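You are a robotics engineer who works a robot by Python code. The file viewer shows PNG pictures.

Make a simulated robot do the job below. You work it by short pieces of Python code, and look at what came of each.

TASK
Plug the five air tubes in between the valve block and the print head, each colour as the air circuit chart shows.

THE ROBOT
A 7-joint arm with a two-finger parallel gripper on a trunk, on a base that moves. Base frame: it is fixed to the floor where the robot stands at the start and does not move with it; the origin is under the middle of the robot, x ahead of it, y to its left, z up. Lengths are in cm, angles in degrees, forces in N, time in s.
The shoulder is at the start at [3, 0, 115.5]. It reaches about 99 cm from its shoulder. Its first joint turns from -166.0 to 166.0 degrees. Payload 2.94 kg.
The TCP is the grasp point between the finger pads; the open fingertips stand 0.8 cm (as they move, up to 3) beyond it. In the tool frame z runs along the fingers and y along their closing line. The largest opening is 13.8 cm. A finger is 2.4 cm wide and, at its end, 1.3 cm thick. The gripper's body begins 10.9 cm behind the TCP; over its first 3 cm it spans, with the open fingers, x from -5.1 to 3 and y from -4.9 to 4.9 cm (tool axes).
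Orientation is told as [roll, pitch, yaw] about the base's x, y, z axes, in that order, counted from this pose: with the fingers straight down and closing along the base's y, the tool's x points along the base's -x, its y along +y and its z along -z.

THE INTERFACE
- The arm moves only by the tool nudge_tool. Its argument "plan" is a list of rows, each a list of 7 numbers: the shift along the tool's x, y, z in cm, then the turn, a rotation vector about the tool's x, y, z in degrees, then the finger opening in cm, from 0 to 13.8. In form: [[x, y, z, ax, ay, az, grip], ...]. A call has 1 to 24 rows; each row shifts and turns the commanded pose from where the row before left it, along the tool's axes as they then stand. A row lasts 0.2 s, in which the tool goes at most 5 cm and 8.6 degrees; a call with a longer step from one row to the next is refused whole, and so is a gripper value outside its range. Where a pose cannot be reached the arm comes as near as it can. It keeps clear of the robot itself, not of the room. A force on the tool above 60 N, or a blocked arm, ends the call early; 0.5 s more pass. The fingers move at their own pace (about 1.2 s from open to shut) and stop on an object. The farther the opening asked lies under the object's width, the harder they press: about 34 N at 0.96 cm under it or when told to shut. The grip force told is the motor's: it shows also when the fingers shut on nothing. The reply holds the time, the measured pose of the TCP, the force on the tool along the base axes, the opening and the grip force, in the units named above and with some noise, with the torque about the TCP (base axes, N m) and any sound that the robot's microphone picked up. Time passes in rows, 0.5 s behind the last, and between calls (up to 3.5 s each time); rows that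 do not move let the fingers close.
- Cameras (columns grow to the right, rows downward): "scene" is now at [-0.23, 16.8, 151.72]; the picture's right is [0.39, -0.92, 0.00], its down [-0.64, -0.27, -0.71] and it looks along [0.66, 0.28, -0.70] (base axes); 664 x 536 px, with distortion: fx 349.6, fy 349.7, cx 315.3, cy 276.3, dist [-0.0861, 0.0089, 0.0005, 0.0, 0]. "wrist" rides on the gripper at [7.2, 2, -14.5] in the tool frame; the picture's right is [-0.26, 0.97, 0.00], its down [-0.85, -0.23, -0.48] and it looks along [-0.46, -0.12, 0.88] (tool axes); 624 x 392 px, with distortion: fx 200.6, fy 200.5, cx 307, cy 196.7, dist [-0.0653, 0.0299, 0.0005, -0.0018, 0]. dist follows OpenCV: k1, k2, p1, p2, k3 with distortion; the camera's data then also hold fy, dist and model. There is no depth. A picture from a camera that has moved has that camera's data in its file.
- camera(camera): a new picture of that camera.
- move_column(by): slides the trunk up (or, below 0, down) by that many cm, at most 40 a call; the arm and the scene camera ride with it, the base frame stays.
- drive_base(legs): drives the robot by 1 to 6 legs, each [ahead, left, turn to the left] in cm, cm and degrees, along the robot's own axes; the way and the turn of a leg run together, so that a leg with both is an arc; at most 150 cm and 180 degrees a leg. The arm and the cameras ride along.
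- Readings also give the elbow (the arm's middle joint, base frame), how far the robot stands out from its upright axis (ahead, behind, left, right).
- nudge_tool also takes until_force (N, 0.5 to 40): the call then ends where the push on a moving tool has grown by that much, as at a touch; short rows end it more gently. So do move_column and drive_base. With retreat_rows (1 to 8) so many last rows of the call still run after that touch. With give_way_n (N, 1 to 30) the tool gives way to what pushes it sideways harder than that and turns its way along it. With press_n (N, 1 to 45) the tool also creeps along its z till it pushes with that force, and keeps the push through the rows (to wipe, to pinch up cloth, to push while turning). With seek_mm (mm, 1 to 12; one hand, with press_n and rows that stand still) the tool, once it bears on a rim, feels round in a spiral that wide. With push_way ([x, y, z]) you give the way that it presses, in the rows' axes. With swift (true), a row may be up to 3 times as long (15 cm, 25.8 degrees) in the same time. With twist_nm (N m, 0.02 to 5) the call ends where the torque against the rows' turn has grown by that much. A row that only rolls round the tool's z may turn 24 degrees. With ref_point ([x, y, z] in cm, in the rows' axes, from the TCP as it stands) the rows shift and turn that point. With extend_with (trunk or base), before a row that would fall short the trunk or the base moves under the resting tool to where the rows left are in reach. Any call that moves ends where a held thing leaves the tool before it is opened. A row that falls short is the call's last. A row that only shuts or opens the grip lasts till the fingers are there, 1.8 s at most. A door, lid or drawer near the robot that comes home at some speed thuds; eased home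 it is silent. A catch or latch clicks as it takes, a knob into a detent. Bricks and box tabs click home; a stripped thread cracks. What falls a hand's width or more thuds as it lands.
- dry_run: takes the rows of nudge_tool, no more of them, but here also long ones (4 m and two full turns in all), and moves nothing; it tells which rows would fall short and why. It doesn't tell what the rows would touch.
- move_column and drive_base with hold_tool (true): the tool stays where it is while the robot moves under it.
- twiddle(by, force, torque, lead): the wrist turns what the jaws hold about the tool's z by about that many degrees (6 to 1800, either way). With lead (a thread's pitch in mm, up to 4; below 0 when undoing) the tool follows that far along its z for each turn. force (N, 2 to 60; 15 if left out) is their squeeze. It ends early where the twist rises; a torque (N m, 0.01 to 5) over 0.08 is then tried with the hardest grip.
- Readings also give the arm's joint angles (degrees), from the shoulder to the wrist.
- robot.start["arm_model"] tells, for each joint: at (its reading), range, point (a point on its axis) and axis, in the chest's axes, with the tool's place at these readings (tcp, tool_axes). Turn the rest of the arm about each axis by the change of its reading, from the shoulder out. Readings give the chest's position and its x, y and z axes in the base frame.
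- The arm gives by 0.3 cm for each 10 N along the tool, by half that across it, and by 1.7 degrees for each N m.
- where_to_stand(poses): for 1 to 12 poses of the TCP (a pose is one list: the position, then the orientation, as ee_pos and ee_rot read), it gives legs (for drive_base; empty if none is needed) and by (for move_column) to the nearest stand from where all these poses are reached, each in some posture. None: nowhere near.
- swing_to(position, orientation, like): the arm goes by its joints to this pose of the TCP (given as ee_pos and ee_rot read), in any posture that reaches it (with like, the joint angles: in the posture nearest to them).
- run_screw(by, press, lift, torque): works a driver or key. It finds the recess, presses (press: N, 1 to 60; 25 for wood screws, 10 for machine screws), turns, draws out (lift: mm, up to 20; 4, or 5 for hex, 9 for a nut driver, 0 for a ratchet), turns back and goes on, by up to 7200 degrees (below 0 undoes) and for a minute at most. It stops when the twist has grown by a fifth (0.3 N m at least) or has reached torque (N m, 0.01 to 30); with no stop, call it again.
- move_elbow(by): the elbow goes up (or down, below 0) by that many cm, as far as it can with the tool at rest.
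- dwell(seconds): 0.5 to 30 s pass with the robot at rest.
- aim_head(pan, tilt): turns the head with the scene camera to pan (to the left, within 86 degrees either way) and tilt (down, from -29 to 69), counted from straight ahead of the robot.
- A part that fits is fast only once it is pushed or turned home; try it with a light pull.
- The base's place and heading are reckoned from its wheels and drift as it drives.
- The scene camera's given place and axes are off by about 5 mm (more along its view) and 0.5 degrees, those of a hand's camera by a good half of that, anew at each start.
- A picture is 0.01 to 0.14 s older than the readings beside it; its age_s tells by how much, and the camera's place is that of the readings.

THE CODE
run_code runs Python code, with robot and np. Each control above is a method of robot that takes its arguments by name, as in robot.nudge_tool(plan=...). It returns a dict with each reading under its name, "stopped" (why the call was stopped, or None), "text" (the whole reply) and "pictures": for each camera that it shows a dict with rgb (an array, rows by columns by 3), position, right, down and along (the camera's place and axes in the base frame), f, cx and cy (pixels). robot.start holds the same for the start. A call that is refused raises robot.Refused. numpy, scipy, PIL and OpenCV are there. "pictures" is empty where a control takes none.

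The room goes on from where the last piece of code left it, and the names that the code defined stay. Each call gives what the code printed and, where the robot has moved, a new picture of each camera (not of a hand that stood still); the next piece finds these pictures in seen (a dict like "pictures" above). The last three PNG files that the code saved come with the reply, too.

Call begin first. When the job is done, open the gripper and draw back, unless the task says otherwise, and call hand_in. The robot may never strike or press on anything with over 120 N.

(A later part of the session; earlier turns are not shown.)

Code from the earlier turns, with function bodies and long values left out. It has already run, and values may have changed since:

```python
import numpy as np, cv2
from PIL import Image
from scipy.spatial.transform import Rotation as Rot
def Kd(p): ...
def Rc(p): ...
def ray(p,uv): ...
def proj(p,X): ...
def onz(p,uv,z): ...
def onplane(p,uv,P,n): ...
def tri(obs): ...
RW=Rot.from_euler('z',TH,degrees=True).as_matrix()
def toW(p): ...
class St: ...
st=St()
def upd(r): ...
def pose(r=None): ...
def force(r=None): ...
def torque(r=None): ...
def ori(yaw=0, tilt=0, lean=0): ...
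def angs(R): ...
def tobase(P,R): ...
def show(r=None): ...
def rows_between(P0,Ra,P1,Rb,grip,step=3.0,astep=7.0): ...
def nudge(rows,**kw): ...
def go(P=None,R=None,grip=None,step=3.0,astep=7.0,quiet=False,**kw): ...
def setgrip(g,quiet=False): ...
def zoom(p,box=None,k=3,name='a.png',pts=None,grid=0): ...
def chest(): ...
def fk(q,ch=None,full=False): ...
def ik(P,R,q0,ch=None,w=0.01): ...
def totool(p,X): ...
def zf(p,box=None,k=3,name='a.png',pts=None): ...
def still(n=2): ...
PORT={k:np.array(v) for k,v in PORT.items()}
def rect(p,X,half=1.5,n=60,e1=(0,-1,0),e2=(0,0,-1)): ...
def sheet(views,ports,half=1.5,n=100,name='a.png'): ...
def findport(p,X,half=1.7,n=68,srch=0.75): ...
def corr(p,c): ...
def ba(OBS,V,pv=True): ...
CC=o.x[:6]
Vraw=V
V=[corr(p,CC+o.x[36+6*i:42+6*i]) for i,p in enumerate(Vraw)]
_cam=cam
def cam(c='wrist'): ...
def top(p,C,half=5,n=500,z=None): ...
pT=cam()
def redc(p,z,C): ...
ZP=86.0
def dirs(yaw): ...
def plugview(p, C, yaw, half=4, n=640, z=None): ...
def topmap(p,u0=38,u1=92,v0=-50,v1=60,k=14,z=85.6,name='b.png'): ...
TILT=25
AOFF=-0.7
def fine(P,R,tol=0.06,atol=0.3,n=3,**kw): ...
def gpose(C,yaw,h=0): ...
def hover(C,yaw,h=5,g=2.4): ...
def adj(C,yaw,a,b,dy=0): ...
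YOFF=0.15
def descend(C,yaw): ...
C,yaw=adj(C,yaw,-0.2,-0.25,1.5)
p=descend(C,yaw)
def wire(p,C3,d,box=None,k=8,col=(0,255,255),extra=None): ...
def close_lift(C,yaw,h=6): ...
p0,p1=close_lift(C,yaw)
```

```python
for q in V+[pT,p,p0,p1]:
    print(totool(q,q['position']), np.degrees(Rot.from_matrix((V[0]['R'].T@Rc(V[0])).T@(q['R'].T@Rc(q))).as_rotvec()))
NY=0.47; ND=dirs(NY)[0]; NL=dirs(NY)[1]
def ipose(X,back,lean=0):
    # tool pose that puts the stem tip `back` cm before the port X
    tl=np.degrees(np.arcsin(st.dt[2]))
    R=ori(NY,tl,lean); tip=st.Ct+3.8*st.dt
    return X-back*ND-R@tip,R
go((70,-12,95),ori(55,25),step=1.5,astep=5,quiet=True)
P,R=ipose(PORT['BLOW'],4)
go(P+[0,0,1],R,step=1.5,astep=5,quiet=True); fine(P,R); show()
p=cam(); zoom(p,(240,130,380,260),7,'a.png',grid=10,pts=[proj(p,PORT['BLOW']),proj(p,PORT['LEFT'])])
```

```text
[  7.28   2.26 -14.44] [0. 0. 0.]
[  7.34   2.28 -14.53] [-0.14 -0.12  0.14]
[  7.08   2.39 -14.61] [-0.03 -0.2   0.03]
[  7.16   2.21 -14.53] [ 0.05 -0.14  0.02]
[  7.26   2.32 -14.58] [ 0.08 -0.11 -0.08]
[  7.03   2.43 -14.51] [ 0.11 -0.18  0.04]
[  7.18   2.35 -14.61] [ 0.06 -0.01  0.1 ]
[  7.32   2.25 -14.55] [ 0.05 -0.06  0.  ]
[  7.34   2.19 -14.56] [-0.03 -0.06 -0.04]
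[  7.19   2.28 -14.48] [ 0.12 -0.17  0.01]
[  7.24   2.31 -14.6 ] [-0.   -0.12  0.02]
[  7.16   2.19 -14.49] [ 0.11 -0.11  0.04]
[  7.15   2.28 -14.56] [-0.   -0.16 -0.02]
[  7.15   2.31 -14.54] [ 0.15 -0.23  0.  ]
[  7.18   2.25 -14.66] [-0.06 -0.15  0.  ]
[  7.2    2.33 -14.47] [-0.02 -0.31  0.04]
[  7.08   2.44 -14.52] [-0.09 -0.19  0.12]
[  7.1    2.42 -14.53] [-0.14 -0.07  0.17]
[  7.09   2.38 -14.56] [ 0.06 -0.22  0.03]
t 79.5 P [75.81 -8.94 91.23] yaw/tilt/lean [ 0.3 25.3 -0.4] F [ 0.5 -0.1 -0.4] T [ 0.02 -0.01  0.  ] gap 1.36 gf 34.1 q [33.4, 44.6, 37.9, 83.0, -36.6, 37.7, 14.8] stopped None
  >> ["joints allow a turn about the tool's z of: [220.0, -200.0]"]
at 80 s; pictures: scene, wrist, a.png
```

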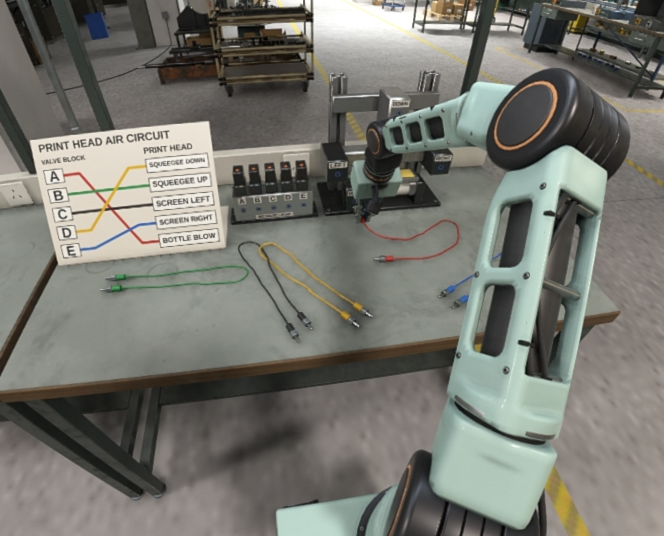

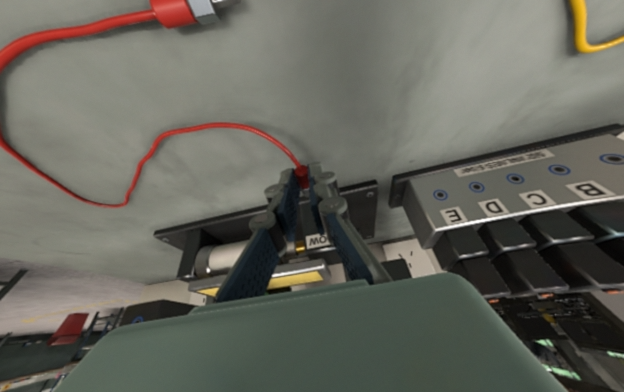

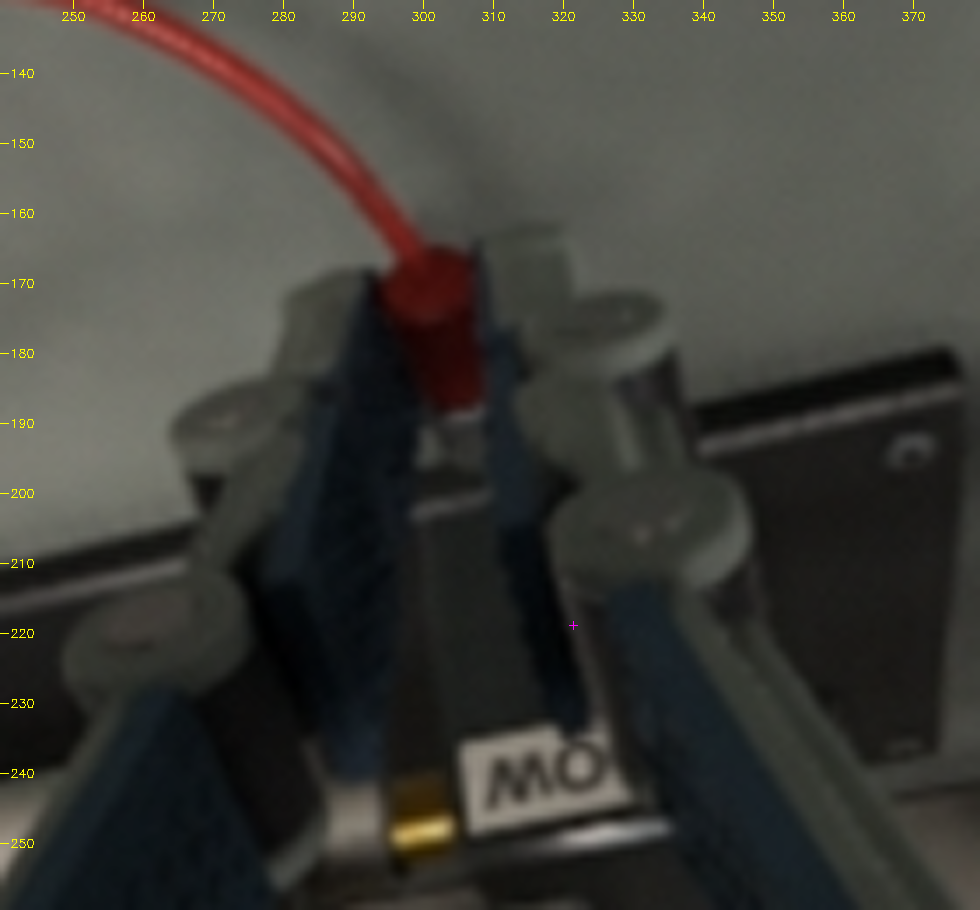

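```python
allq=Vraw+[]
Vc=[corr(q,CC) for q in Vraw]+[pT,p0,p1,p]
TC=np.mean([totool(q,q['position']) for q in Vc],0); RCT=Rot.from_matrix([q['R'].T@Rc(q) for q in Vc]).mean().as_matrix()
print(TC, 'pictures with nudge:',list(st.r.get('pictures',{}).keys()))
def orth(M):
    u,_,v=np.linalg.svd(M); return u@v
def cam(c='wrist'):
    p=_cam(c)
    if c!='wrist': return p
    p=corr(p,CC); p['R']=orth(Rc(p)@RCT.T); p['P']=p['position']-p['R']@TC
    return p
def cpose():
    p=cam(); return p['P'],p['R']
print(np.array([np.r_[q['P'],angs(q['R']),pose()[0]] for q in [cam() for i in range(4)]]))
def fine(P,R,tol=0.04,atol=0.25,n=4,**kw):
    for i in range(n):
        P0,Ra=cpose(); e=np.linalg.norm(P0-P); ea=np.degrees(Rot.from_matrix(Ra.T@R).magnitude())
        if e<tol and ea<atol: break
        r=nudge(rows_between(P0,Ra,P,R,st.grip,1.5,5)+[[0,0,0,0,0,0,st.grip]]*2,**kw)
        if r['stopped']: show(); break
    P0,Ra=cpose(); return P0-P, np.degrees(Rot.from_matrix(Ra.T@R).magnitude())
q=cam(); Image.fromarray(wire(q,q['P']+q['R']@st.Ct,q['R']@st.dt,box=(270,150,345,215))).save('b.png')
for k in 'CDE':
    d=findport(q,PORT[k]); print(k,d and (d['Y']-PORT[k],round(d['q'],2)))
print(fine(P+1.4*NL,R))
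p=cam(); d=findport(p,PORT['BLOW']); print(d, d['Y']-PORT['BLOW'])
for k in 'CDE':
    d=findport(p,PORT[k]); print(k,d and (d['Y']-PORT[k],round(d['q'],2)))
zoom(p,(260,160,360,250),8,'a.png',grid=10,pts=[proj(p,PORT['BLOW'])])
```

```text
[  7.19   2.29 -14.55] pictures with nudge: []
[[75.75 -9.06 91.27  0.35 25.29 -0.4  75.81 -8.94 91.23]
 [75.75 -9.06 91.27  0.35 25.29 -0.4  75.81 -8.94 91.23]
 [75.75 -9.06 91.27  0.35 25.29 -0.4  75.81 -8.94 91.23]
 [75.75 -9.06 91.27  0.35 25.29 -0.4  75.81 -8.94 91.23]]
C (array([0.  , 0.01, 0.  ]), np.float64(0.05))
D (array([ 0.  , -0.01,  0.01]), np.float64(0.04))
E (array([ 0.  , -0.03,  0.  ]), np.float64(0.04))
(array([ 0.05, -0.09,  0.01]), np.float64(0.6399761674534181))
{'uv': array([309.64, 220.94]), 'q': np.float64(0.521422859146996), 'blue': np.float64(16.346754286893827), 'Y': array([84.37, -8.89, 89.2 ]), 'off': array([ 0.12, -0.03])} [ 0.   -0.12  0.03]
C (array([ 0.  , -0.05,  0.09]), np.float64(0.04))
D (array([ 0.  , -0.05,  0.08]), np.float64(0.03))
E (array([ 0.  , -0.03,  0.07]), np.float64(0.04))
at 82 s; pictures: scene, wrist, b.png, a.png
```

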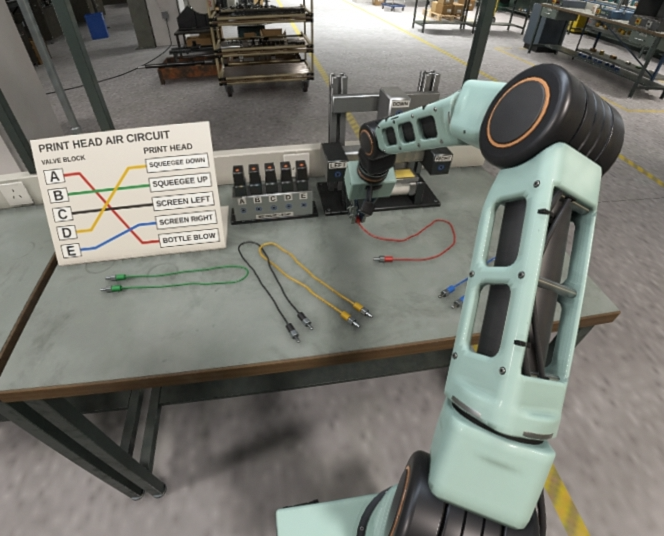

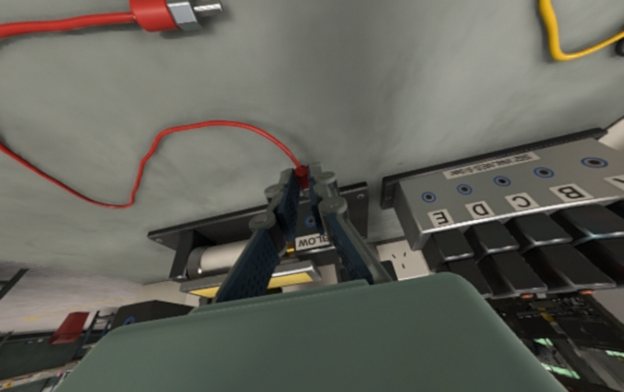

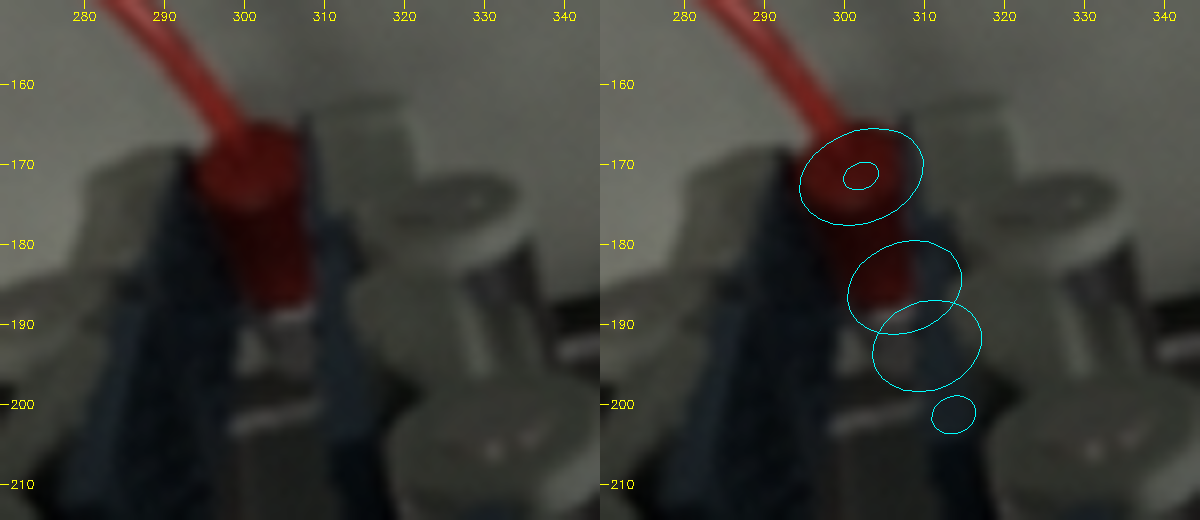

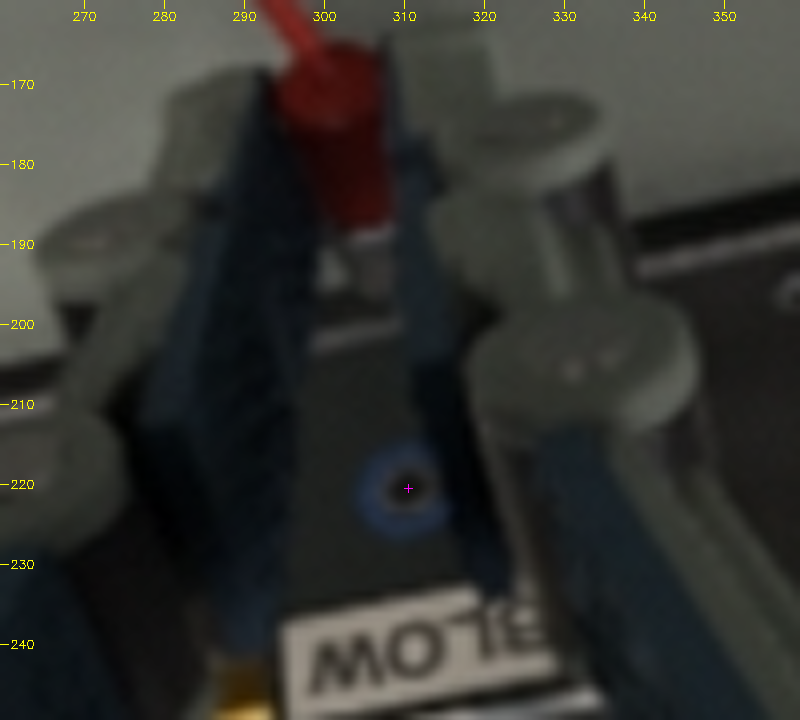

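```python
def recam(p):
    p=dict(p); p['R']=orth(Rc(p)@RCT.T); p['P']=p['position']-p['R']@TC; return p
p0=recam(p0); print(p0['P'],angs(p0['R']))
d,l=dirs(yaw)
print('from hover',totool(p0,[C[0],C[1],ZP]), 'from pixel',totool(p0,onz(p0,(300.6,170.0),ZP)+d))
st.Ct=totool(p0,onz(p0,(300.6,170.0),ZP)+d); dt=p0['R'].T@d; dt[1]=0; st.dt=dt/np.linalg.norm(dt)
def tipw(p=None):
    p=p or cam(); return p['P']+p['R']@(st.Ct+3.8*st.dt)
def tiprel(X,p=None):
    e=tipw(p)-X; return np.array([e@ND,e@NL,e[2]])
X=PORT['BLOW']+np.array([0,-0.04,0.02])
P,R=ipose(X,1.5); go(P,R,step=1,quiet=True); print(fine(P,R))
P,R=ipose(X,0.5); print(fine(P,R)); print(tiprel(X))
def push(dist,step=0.15,**kw):
    _,R=cpose(); n=int(np.ceil(abs(dist)/step)); v=R.T@ND*dist/n
    return nudge([[*map(float,v),0,0,0,st.grip]]*n,**kw)
r=push(1.3,until_force=4); show(); print(tiprel(X))
r=still(3); show(); print(tiprel(X))
q=cam(); Image.fromarray(wire(q,q['P']+q['R']@st.Ct,q['R']@st.dt,box=(270,150,345,215),extra=X)).save('a.png')
```

```text
[ 68.54 -13.6   88.17] [106.6   25.39   0.02]
from hover [0.3  0.02 2.26] from pixel [0.33 0.06 2.24]
(array([-0.07, -0.04, -0.15]), np.float64(0.40206801977238843))
(array([-0.13, -0.08,  0.04]), np.float64(0.4380065831598259))
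[-0.65 -0.07  0.02]
t 90.7 P [79.77 -8.75 91.51] yaw/tilt/lean [ 0.4 25.   0.3] F [0.  0.2 0.3] T [-0.01  0.03  0.03] gap 1.36 gf 33.5 q [30.1, 50.8, 38.3, 71.2, -36.2, 43.5, 11.9] stopped stopped in row 5: the force on the tool changed by as much as was asked; the commanded pose now lies on the row's line, as far along as the tool got
  >> ["joints allow a turn about the tool's z of: [210.0, -200.0]", "stopped in row 5: the force on the tool changed by as much as was asked; the commanded pose now lies on the row's line, as far along as the tool got"]
[-0.3   0.19  0.07]
t 91.4 P [79.77 -8.75 91.5 ] yaw/tilt/lean [ 0.4 25.   0.3] F [-0.9  0.8 -0.9] T [ 0.01 -0.01  0.01] gap 1.36 gf 34.2 q [30.1, 50.8, 38.3, 71.2, -36.2, 43.5, 11.9] stopped None
  >> ['mean force: [-0.39, -0.41, -0.16]', "joints allow a turn about the tool's z of: [210.0, -200.0]"]
[-0.31  0.19  0.08]
at 91 s; pictures: scene, wrist, a.png
```

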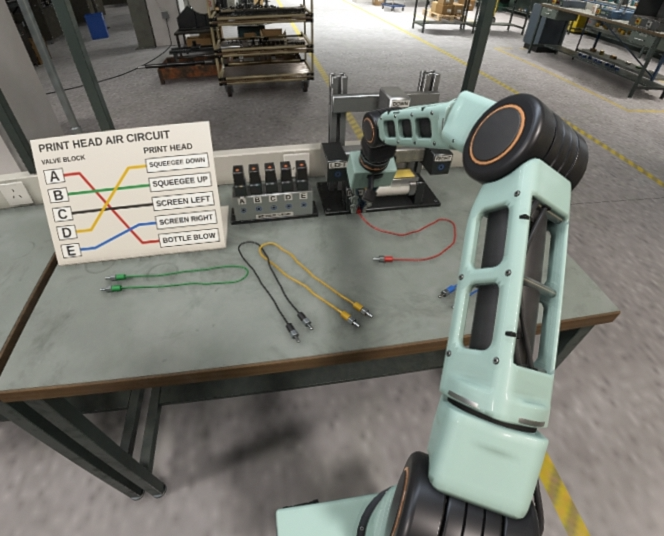

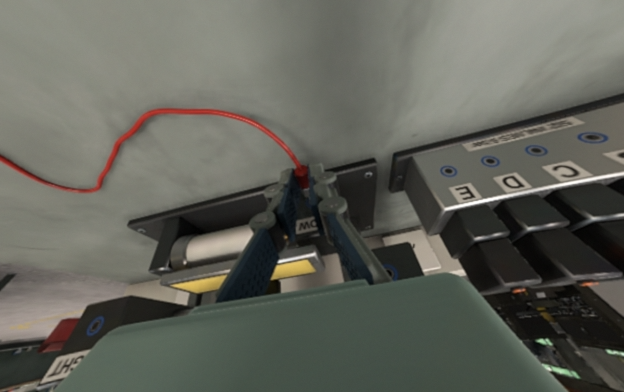

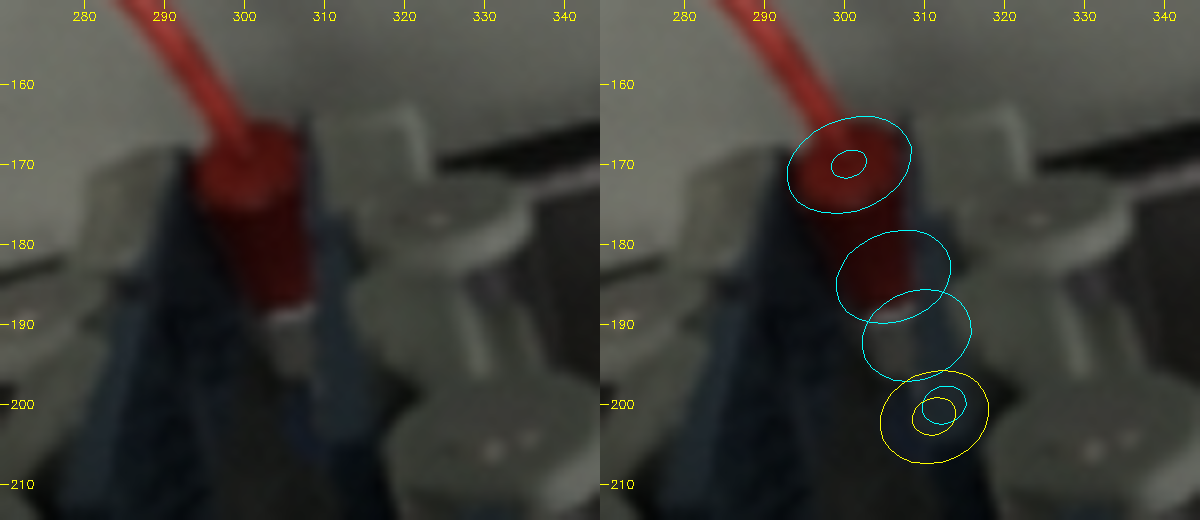

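```python
def mv(v,n=1,ns=1,**kw):
    # v in port axes (in, left, up)
    _,R=cpose(); w=R.T@(v[0]*ND+v[1]*NL+np.array([0,0,v[2]]))/n
    return nudge([[*map(float,w),0,0,0,st.grip]]*n+[[0,0,0,0,0,0,st.grip]]*ns,**kw)
prev=tiprel(X)
for v in [(-1,0,0),(-.5,0,0),(-.5,0,0),(0.25,0,0),(0.25,0,0),(0.25,0,0),(0.25,0,0),(0,-0.1,0),(0,-0.1,0),(0,-0.1,0),(0,0.1,0),(0,0.1,0),(0,0,.1),(0,0,.1),(0,0,-.1),(0,0,-.1),(0,0,0),(0,0,0)]:
    mv(v); q=cam(); t=tiprel(X,q); print(v,t,'step',t-prev,angs(q['R']),st.r['joint angles'],st.r['chest position']); prev=t
```

```text
(-1, 0, 0) [-1.3   0.1  -0.09] step [-0.99 -0.1  -0.17] [ 0.49 25.1   0.37] [31.1, 49.1, 38.2, 74.4, -36.1, 41.9, 12.6] [4.28, 2.77, 105.67]
(-0.5, 0, 0) [-1.55  0.24 -0.  ] step [-0.25  0.14  0.09] [ 0.44 25.25  0.36] [31.4, 48.4, 38.2, 75.7, -36.0, 41.4, 12.9] [4.26, 2.77, 105.67]
(-0.5, 0, 0) [-2.28  0.07  0.07] step [-0.74 -0.17  0.07] [ 0.42 24.99  0.34] [32.0, 47.5, 38.2, 77.2, -35.8, 40.7, 13.0] [4.26, 2.76, 105.67]
(0.25, 0, 0) [-1.83  0.08  0.07] step [ 0.45  0.01 -0.  ] [ 0.58 25.06  0.37] [31.7, 48.2, 38.2, 76.2, -35.8, 41.2, 12.7] [4.28, 2.77, 105.67]
(0.25, 0, 0) [-1.79  0.03 -0.01] step [ 0.04 -0.05 -0.08] [ 0.44 24.97  0.39] [31.5, 48.4, 38.1, 75.6, -35.8, 41.4, 12.6] [4.27, 2.77, 105.67]
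(0.25, 0, 0) [-1.49  0.12 -0.07] step [ 0.3   0.1  -0.07] [ 0.5  25.05  0.32] [31.2, 48.8, 38.0, 74.9, -35.8, 41.7, 12.5] [4.27, 2.77, 105.67]
(0.25, 0, 0) [-1.19 -0.09 -0.01] step [ 0.31 -0.22  0.07] [ 0.47 25.12  0.42] [31.0, 49.3, 38.0, 73.9, -35.7, 42.2, 12.2] [4.27, 2.77, 105.67]
(0, -0.1, 0) [-1.23 -0.13 -0.1 ] step [-0.04 -0.03 -0.09] [ 0.44 24.98  0.38] [31.1, 49.2, 38.0, 74.0, -35.7, 42.1, 12.1] [4.27, 2.76, 105.67]
(0, -0.1, 0) [-1.12 -0.12 -0.04] step [0.11 0.   0.06] [ 0.5  25.06  0.38] [31.2, 49.3, 38.1, 74.0, -35.7, 42.1, 12.0] [4.27, 2.76, 105.67]
(0, -0.1, 0) [-1.17 -0.29 -0.05] step [-0.05 -0.17 -0.01] [ 0.45 25.1   0.29] [31.3, 49.3, 38.1, 74.0, -35.7, 42.1, 11.9] [4.27, 2.76, 105.67]
(0, 0.1, 0) [-1.17 -0.26 -0.05] step [-0.    0.03 -0.  ] [ 0.36 25.1   0.33] [31.2, 49.3, 38.0, 74.0, -35.7, 42.1, 12.0] [4.26, 2.77, 105.67]
(0, 0.1, 0) [-1.11 -0.08 -0.05] step [ 0.06  0.17 -0.01] [ 0.43 25.06  0.41] [31.0, 49.3, 38.0, 74.0, -35.7, 42.1, 12.1] [4.27, 2.77, 105.67]
(0, 0, 0.1) [-1.17  0.04  0.05] step [-0.06  0.13  0.1 ] [ 0.44 25.08  0.33] [31.0, 49.2, 38.0, 74.0, -35.7, 42.2, 12.1] [4.26, 2.77, 105.67]
(0, 0, 0.1) [-1.25  0.06  0.21] step [-0.09  0.02  0.16] [ 0.54 25.09  0.4 ] [31.1, 49.0, 38.0, 74.2, -35.6, 42.1, 12.1] [4.25, 2.76, 105.67]
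(0, 0, -0.1) [-1.16 -0.01  0.06] step [ 0.09 -0.07 -0.15] [ 0.5  25.11  0.46] [31.1, 49.1, 38.0, 74.2, -35.6, 42.0, 12.1] [4.27, 2.77, 105.67]
(0, 0, -0.1) [-1.26  0.04 -0.01] step [-0.1   0.05 -0.07] [ 0.49 25.1   0.28] [31.1, 49.1, 37.9, 74.3, -35.7, 41.9, 12.2] [4.27, 2.77, 105.67]
(0, 0, 0) [-1.27  0.05 -0.01] step [-0.01  0.   -0.  ] [ 0.49 25.1   0.27] [31.1, 49.1, 37.9, 74.3, -35.7, 41.9, 12.2] [4.26, 2.77, 105.67]
(0, 0, 0) [-1.27  0.04 -0.01] step [-0.   -0.01  0.  ] [ 0.49 25.1   0.28] [31.1, 49.1, 37.9, 74.3, -35.7, 41.9, 12.2] [4.26, 2.77, 105.67]
at 101 s; pictures: scene, wrist
```

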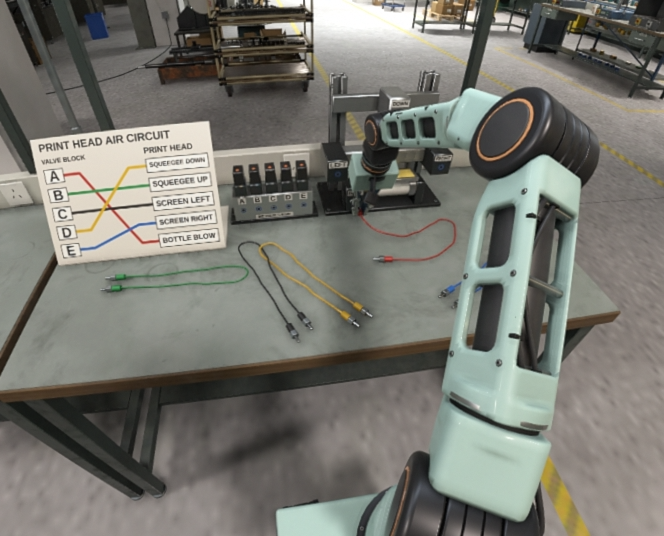

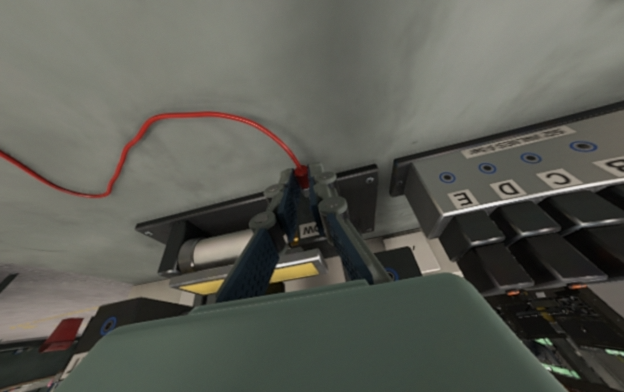

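```python
def seek(N=15,mm=3,n=10):
    _,R=cpose(); w=R.T@ND
    kw=dict(press_n=N,push_way=list(map(float,w)))
    if mm: kw['seek_mm']=mm
    r=upd(robot.nudge_tool(plan=[[0,0,0,0,0,0,st.grip]]*n,**kw)); show(); return r
def look(X,name='a.png'):
    q=cam(); print('tip rel',tiprel(X,q),angs(q['R']))
    Image.fromarray(wire(q,q['P']+q['R']@st.Ct,q['R']@st.dt,box=(270,150,345,215),extra=X)).save(name); return q
mv((0.85,-0.04,0.02),n=2); print(tiprel(X))
r=seek(15,3); q=look(X)
```

```text
[-0.33 -0.06 -0.  ]
t 110.3 P [81.41 -8.76 91.88] yaw/tilt/lean [ 0.3 20.1 -0.2] F [-4.6 -0.7  1.1] T [-0.01  0.04  0.02] gap 1.36 gf 33.5 q [24.7, 56.4, 36.9, 56.6, -33.9, 55.6, 7.6] stopped stopped in row 10: it sank and bears again, or is held from two sides; the commanded pose is now the measured one
  >> ['mean force: [-5.82, -4.32, 0.38]', "joints allow a turn about the tool's z of: [190.0, -190.0]", 'the tool went since the first touch: [1.26, 1.25, 0.42]', 'heard: snap', 'stopped in row 10: it sank and bears again, or is held from two sides; the commanded pose is now the measured one']
tip rel [1.38 0.2  0.01] [ 0.4  20.08  0.05]
at 110 s; pictures: scene, wrist, a.png
```

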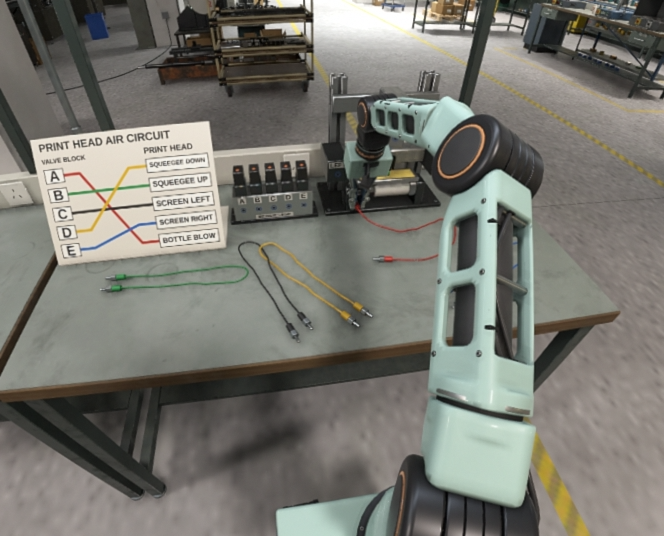

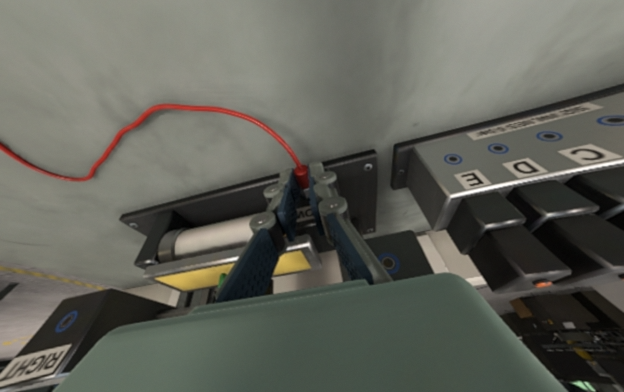

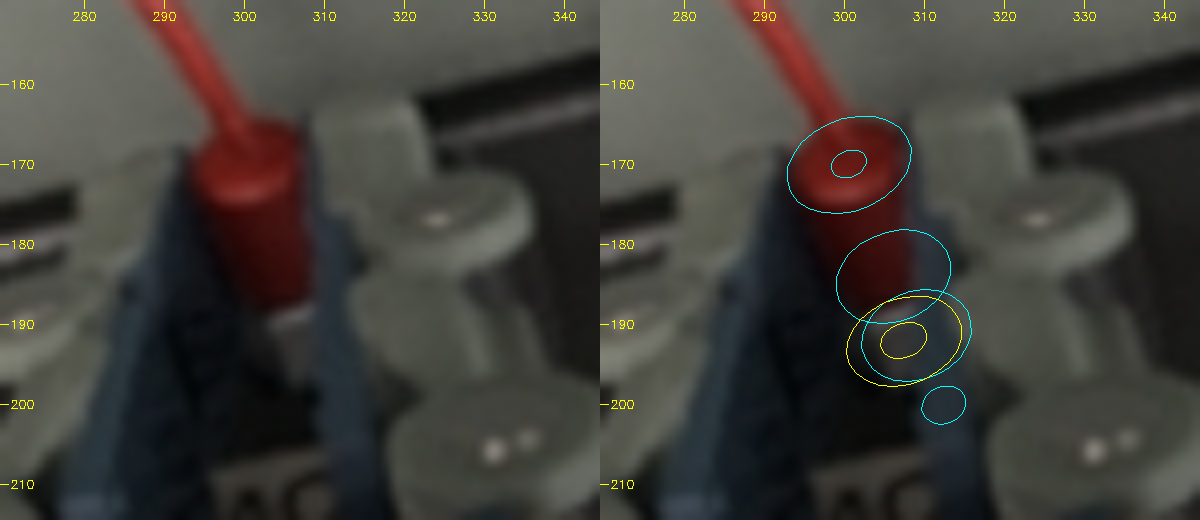

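```python
def meanF():
    r=still(3)
    import re
    m=re.search(r'mean force: (\[.*?\])',r['text']); F=RW.T@np.array(eval(m.group(1)))
    return np.array([F@ND,F@NL,F[2]])
print(meanF(),tiprel(X))
r=push(0.4,step=0.1,until_force=8); print(r['stopped'],force(),meanF(),tiprel(X))
for i in range(7):
    mv((-0.1,0,0),ns=0); F=meanF(); print(F,tiprel(X),[l for l in st.r['text'].split('\n') if 'heard' in l])
    if F[0]>3.5: break
q=look(X)
```

```text
[-3.65 -0.34  0.17] [1.38 0.2  0.01]
None [-11.35  -0.83   1.3 ] [-10.64  -0.52   1.44] [1.35 0.24 0.01]
[-10.41  -0.98   1.24] [1.35 0.24 0.01] []
[-8.34 -0.97  1.09] [1.35 0.24 0.01] []
[-6.66 -0.46  0.41] [1.25 0.22 0.01] []
[-4.45 -0.35  0.36] [1.25 0.18 0.15] []
[-0.86 -0.34  1.5 ] [1.4  0.21 0.07] []
[ 2.67 -0.04  1.71] [1.42 0.26 0.15] []
[ 4.67 -0.42  1.69] [1.31 0.17 0.  ] []
tip rel [1.31 0.17 0.  ] [ 0.33 20.71 -0.06]
at 120 s; pictures: scene, wrist, a.png
```

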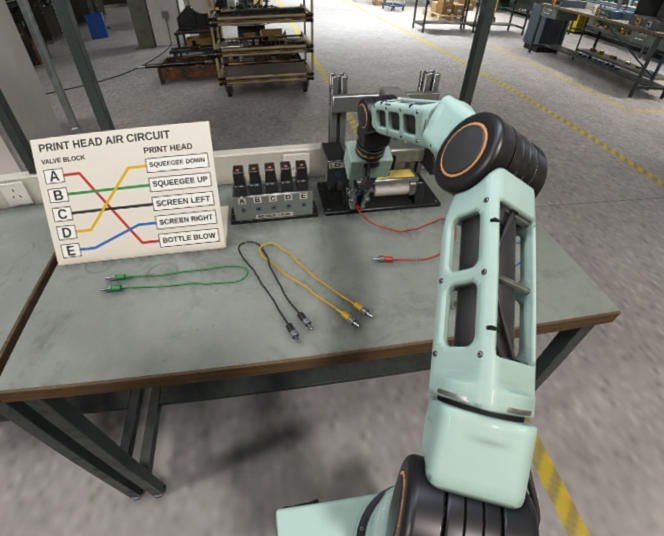

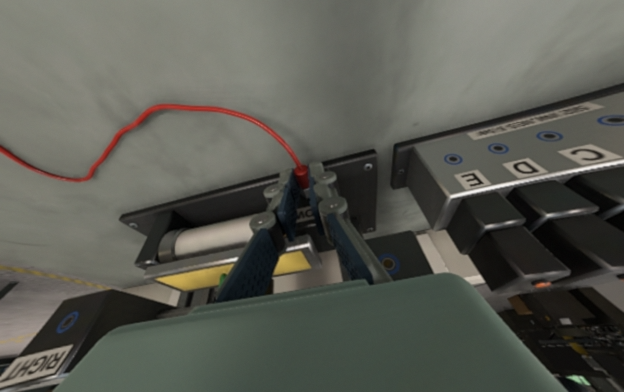

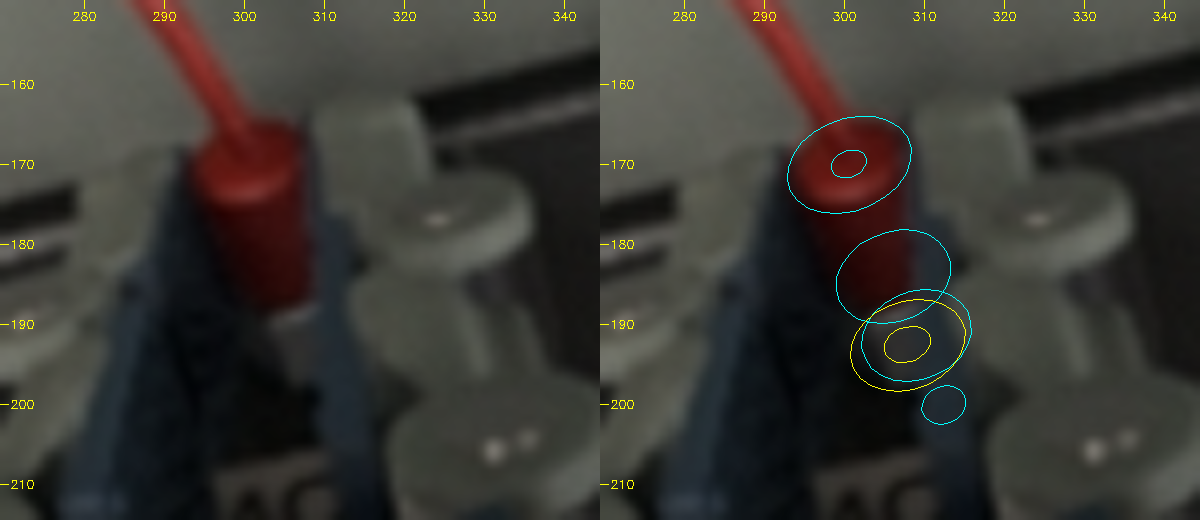

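```python
def release(g=2.4,up=6):
    F=meanF(); mv(np.clip(F*np.array([0.04,0.02,0.02]),-0.4,0.4),ns=1); print('relaxed',meanF())
    setgrip(g,True); still(1)
    r=nudge([[0,0,-up/6,0,0,0,g]]*6,until_force=5); show()
release()
P,R=pose(); go((72,-10,99),ori(0,25))
p=cam(); zoom(p,(260,110,400,220),8,'a.png',grid=10,pts=[proj(p,PORT['BLOW']-3.2*ND),proj(p,PORT['BLOW'])]); topmap(p,u0=52,u1=86,v0=-40,v1=10,k=22,z=ZP)
```

```text
relaxed [ 0.94 -0.18  0.86]
t 125.5 P [79.46 -8.77 97.51] yaw/tilt/lean [ 0.5 20.3  0. ] F [-0.3  0.7 -0.8] T [-0.03 -0.02  0.01] gap 2.44 gf 0.1 q [26.9, 49.5, 38.0, 60.2, -31.1, 58.4, 7.1] stopped None
  >> ["joints allow a turn about the tool's z of: [190.0, -190.0]"]
t 126.6 P [72.   -9.93 98.68] yaw/tilt/lean [-0.2 25.  -0.2] F [-0.2 -1.2 -0.2] T [0.02 0.01 0.01] gap 2.44 gf 0.1 q [39.5, 34.6, 41.8, 87.0, -28.8, 42.9, 9.8] stopped None
  >> ["joints allow a turn about the tool's z of: [220.0, -200.0]"]
at 127 s; pictures: scene, wrist, a.png, b.png
```

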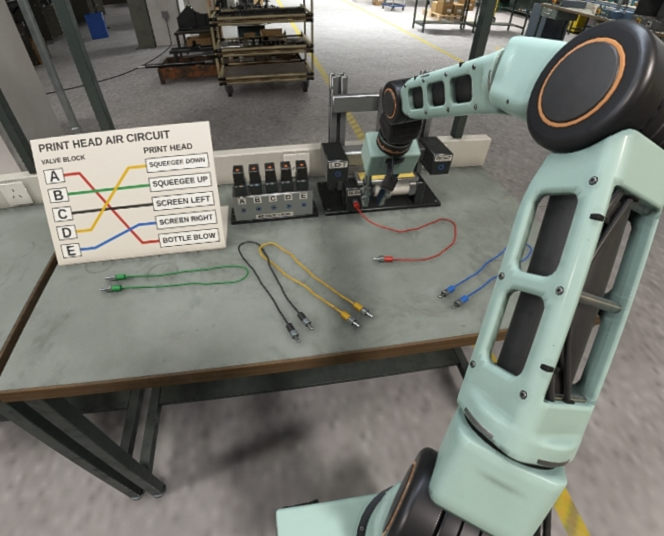

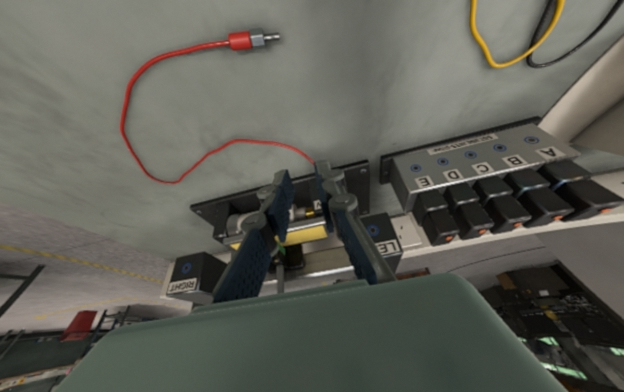

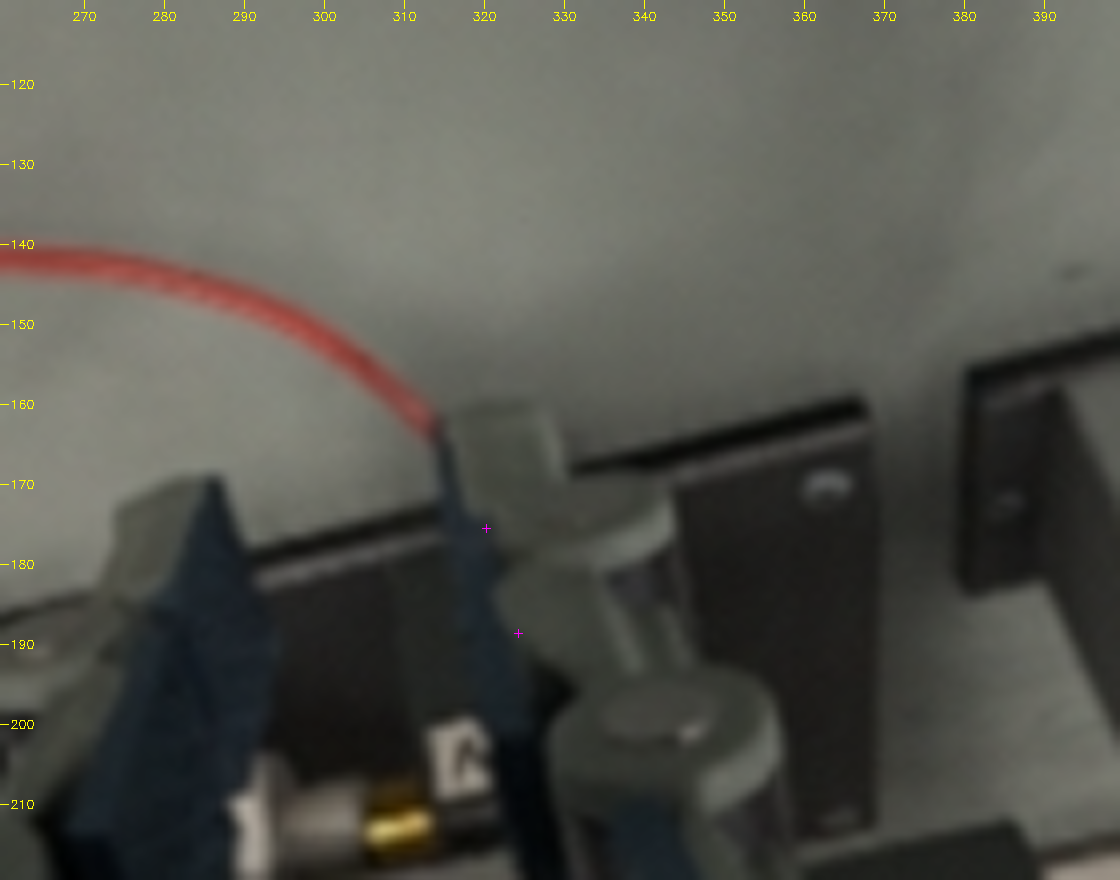

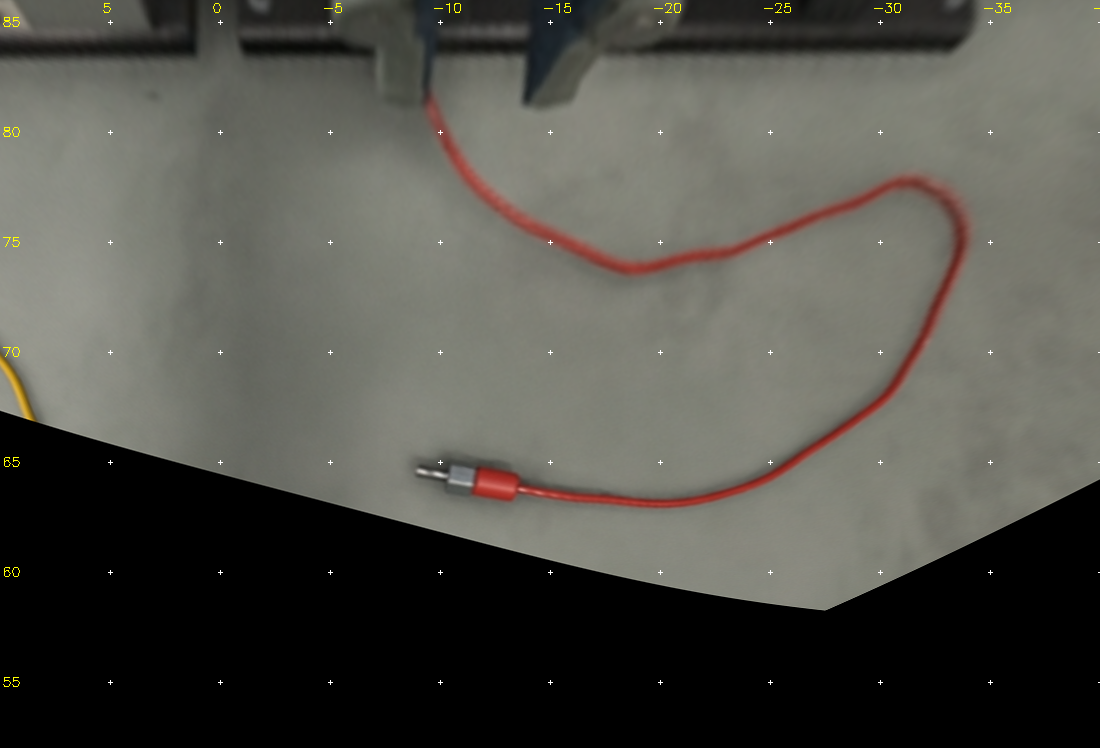

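```python
def goy(P,yaw,tilt=TILT,lean=0,dyaw=None,step=3,astep=7,grip=None,**kw):
    # move with yaw/tilt/lean interpolated (no short cuts through 180 deg)
    P0,Ra=pose(); a0=angs(Ra); 
    if hasattr(st,'yaw'): a0[0]+=360*np.round((st.yaw-a0[0])/360)
    a1=np.array([yaw,tilt,lean],float); P=np.array(P,float); g=st.grip if grip is None else grip
    n=max(1,int(np.ceil(np.linalg.norm(P-P0)/step)),int(np.ceil(np.abs(a1-a0).sum()/astep)))
    rows=[];Pp,Rp=P0,Ra
    for i in range(1,n+1):
        Pi=P0+(P-P0)*i/n; Ri=ori(*(a0+(a1-a0)*i/n))
        rows+=rows_between(Pp,Rp,Pi,Ri,g,5,8.5); Pp,Rp=Pi,Ri
    if kw.pop('dry',False): return robot.dry_run(plan=rows)['text']
    r=nudge(rows,**kw); st.yaw=yaw
    if r['stopped']: show(); raise RuntimeError('stopped')
    return r
st.yaw=0
def hover(C,yaw,h=5,g=2.4):
    P,R=gpose(C,yaw,h); goy(P,yaw,grip=g); still(1); show()
    p=cam(); Image.fromarray(plugview(p,C,yaw,5,600)).save('a.png'); return p
C=np.array([50.3,-2.3]); yaw=-141
goy((62,-6,100),0)
p=cam(); zoom(p,(290,150,380,220),8,'b.png',grid=10,pts=[proj(p,PORT['BLOW']-3.2*ND),proj(p,PORT['BLOW'])])
print(goy(gpose(C,yaw,8)[0],yaw,dry=True))
print(ik(*gpose(C,yaw,0),[0,50,0,90,0,80,140]))
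```

```text
every row is in reach
(array([-14.  ,  35.13, -11.32,  96.3 ,  -8.09,  69.97, 149.06]), np.float64(0.00019648441551293404))
at 128 s; pictures: scene, wrist, b.png
```

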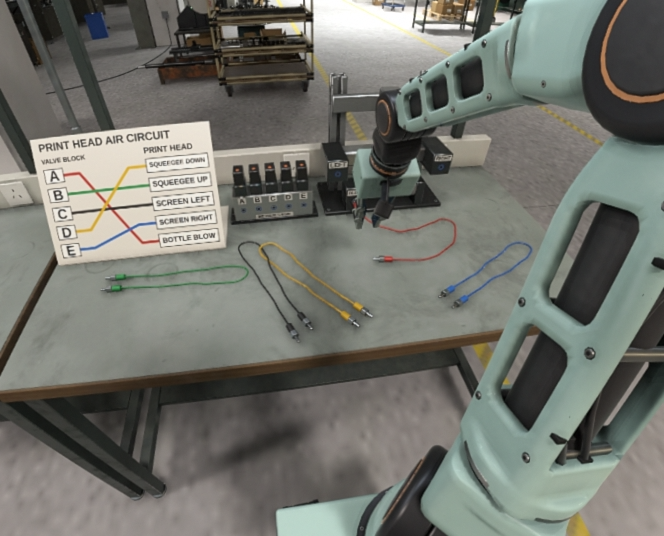

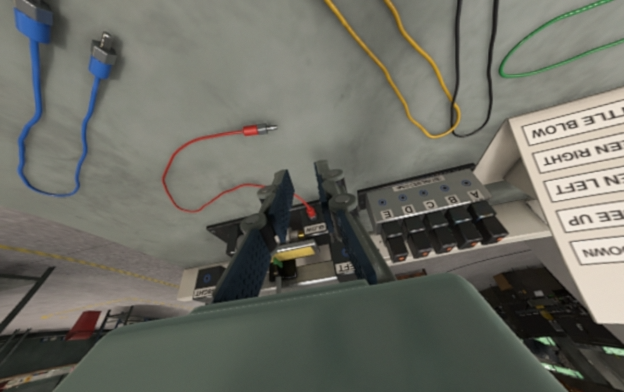

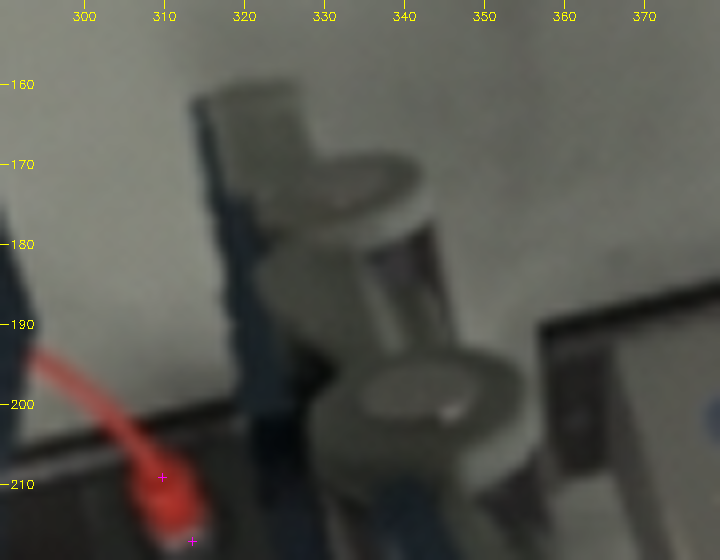

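```python
goy(gpose(C,yaw,9)[0],yaw)
p=hover(C,yaw)
```

```text
t 133.5 P [50.68 -1.9  93.27] yaw/tilt/lean [-140.8   25.3   -0.1] F [ 0.3  0.6 -0.3] T [ 0.01 -0.04  0.02] gap 2.44 gf 0.1 q [8.4, 31.8, 19.0, 94.1, -22.2, 79.6, 159.7] stopped None
  >> ['mean force: [-1.05, -0.35, 0.33]', "joints allow a turn about the tool's z of: [20.0, -360.0]"]
at 134 s; pictures: scene, wrist, a.png
```

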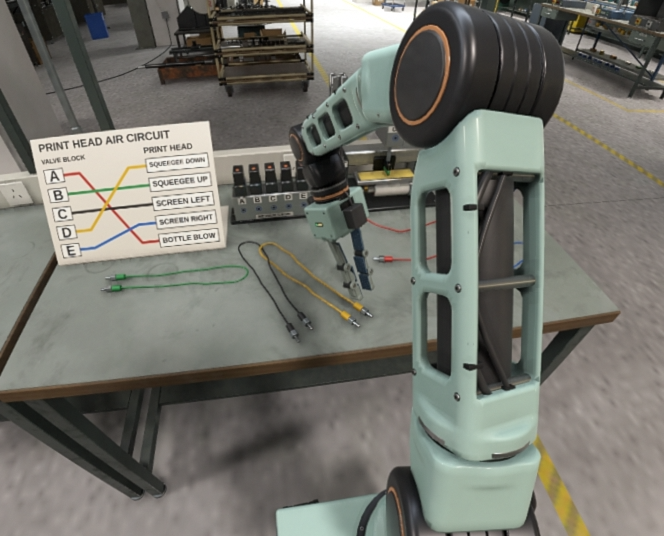

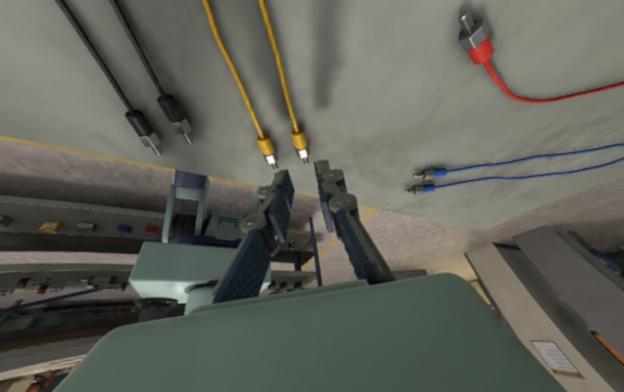

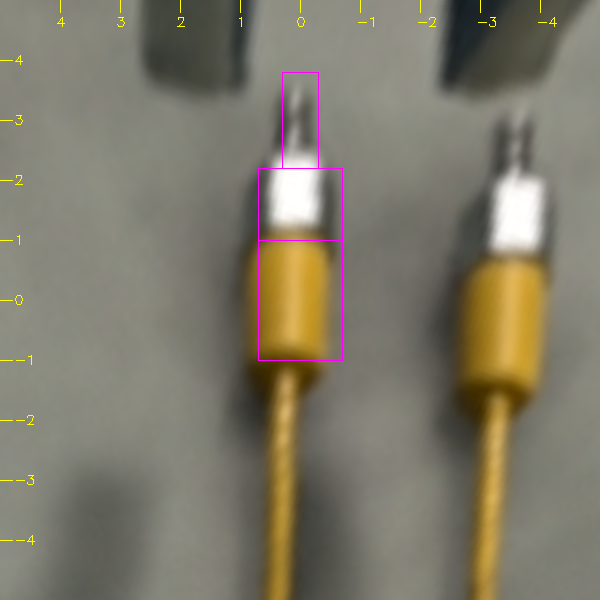

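```python
YOFF=0.05
def descend(C,yaw):
    d,l=dirs(yaw)
    P,R=gpose(C,yaw,2.0); P=P-YOFF*l; go(P,R,step=1.5,quiet=True); fine(P,R,tol=0.12,atol=0.6,n=2)
    _,Rr=cpose(); v=Rr.T@np.array([0,0,-0.3])
    r=nudge([[*map(float,v),0,0,0,st.grip]]*9,until_force=3)
    Pc,_=cpose(); print('touch',bool(r['stopped']),Pc-P, Pc[2])
    if Pc[2]>88.45: raise RuntimeError('touched too high')
    v=Rr.T@np.array([0,0,0.12]); nudge([[*map(float,v),0,0,0,st.grip]])
    p=cam(); print('plug in tool',totool(p,[C[0],C[1],ZP])); return p
def close_lift(C,yaw,h=6):
    d,l=dirs(yaw)
    setgrip(0.0,True); r=still(2); show()
    p0=cam(); P,R=p0['P'],p0['R']
    Ct=R.T@(np.array([C[0],C[1],ZP])-P); Ct[1]=YOFF; dt=R.T@d; dt[1]=0
    st.Ct,st.dt=Ct,dt/np.linalg.norm(dt); print('plug in tool',st.Ct,st.dt)
    go(pose()[0]+[0,0,h],step=1.5,quiet=True); still(); show()
    p1=cam()
    Image.fromarray(np.hstack([wire(p1,p1['P']+p1['R']@st.Ct,p1['R']@st.dt,box=(275,150,335,215)),zoom(st.pd,(275,150,335,215),8,None,grid=10)])).save('a.png')
    return p0,p1
def pick(C,yaw,h=6):
    st.pd=descend(C,yaw); return close_lift(C,yaw,h)
C,yaw=adj(C,yaw,-0.3,0.2,-2); st.yaw=yaw
p0,p1=pick(C,yaw)
```

```text
touch True [-0.03  0.03 -2.15] 88.11527708601231
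plug in tool [ 0.46 -0.04  2.38]
t 140.1 P [51.28 -1.86 88.3 ] yaw/tilt/lean [-142.8   25.    -0.5] F [-0.4  0.3  0.6] T [-0.04  0.04  0.01] gap 1.36 gf 33.9 q [7.4, 36.8, 17.0, 94.5, -22.1, 74.5, 162.1] stopped None
  >> ['mean force: [0.17, -0.24, 0.33]', "joints allow a turn about the tool's z of: [80.0, -360.0]"]
plug in tool [0.44 0.05 2.32] [-0.91  0.    0.42]
t 142.0 P [51.12 -1.83 94.23] yaw/tilt/lean [-143.    25.1   -0.5] F [-0.4  0.4 -0.5] T [-0.01 -0.02  0.03] gap 0.0 gf 24.8 q [7.3, 31.7, 16.9, 91.8, -20.0, 81.4, 159.3] stopped stopped in row 2: the held thing left the tool; the commanded pose is now the measured one
  >> ['mean force: [0.28, -0.4, 0.48]', "joints allow a turn about the tool's z of: [20.0, -360.0]", 'stopped in row 2: the held thing left the tool; the commanded pose is now the measured one']
at 142 s; pictures: scene, wrist, a.png
```

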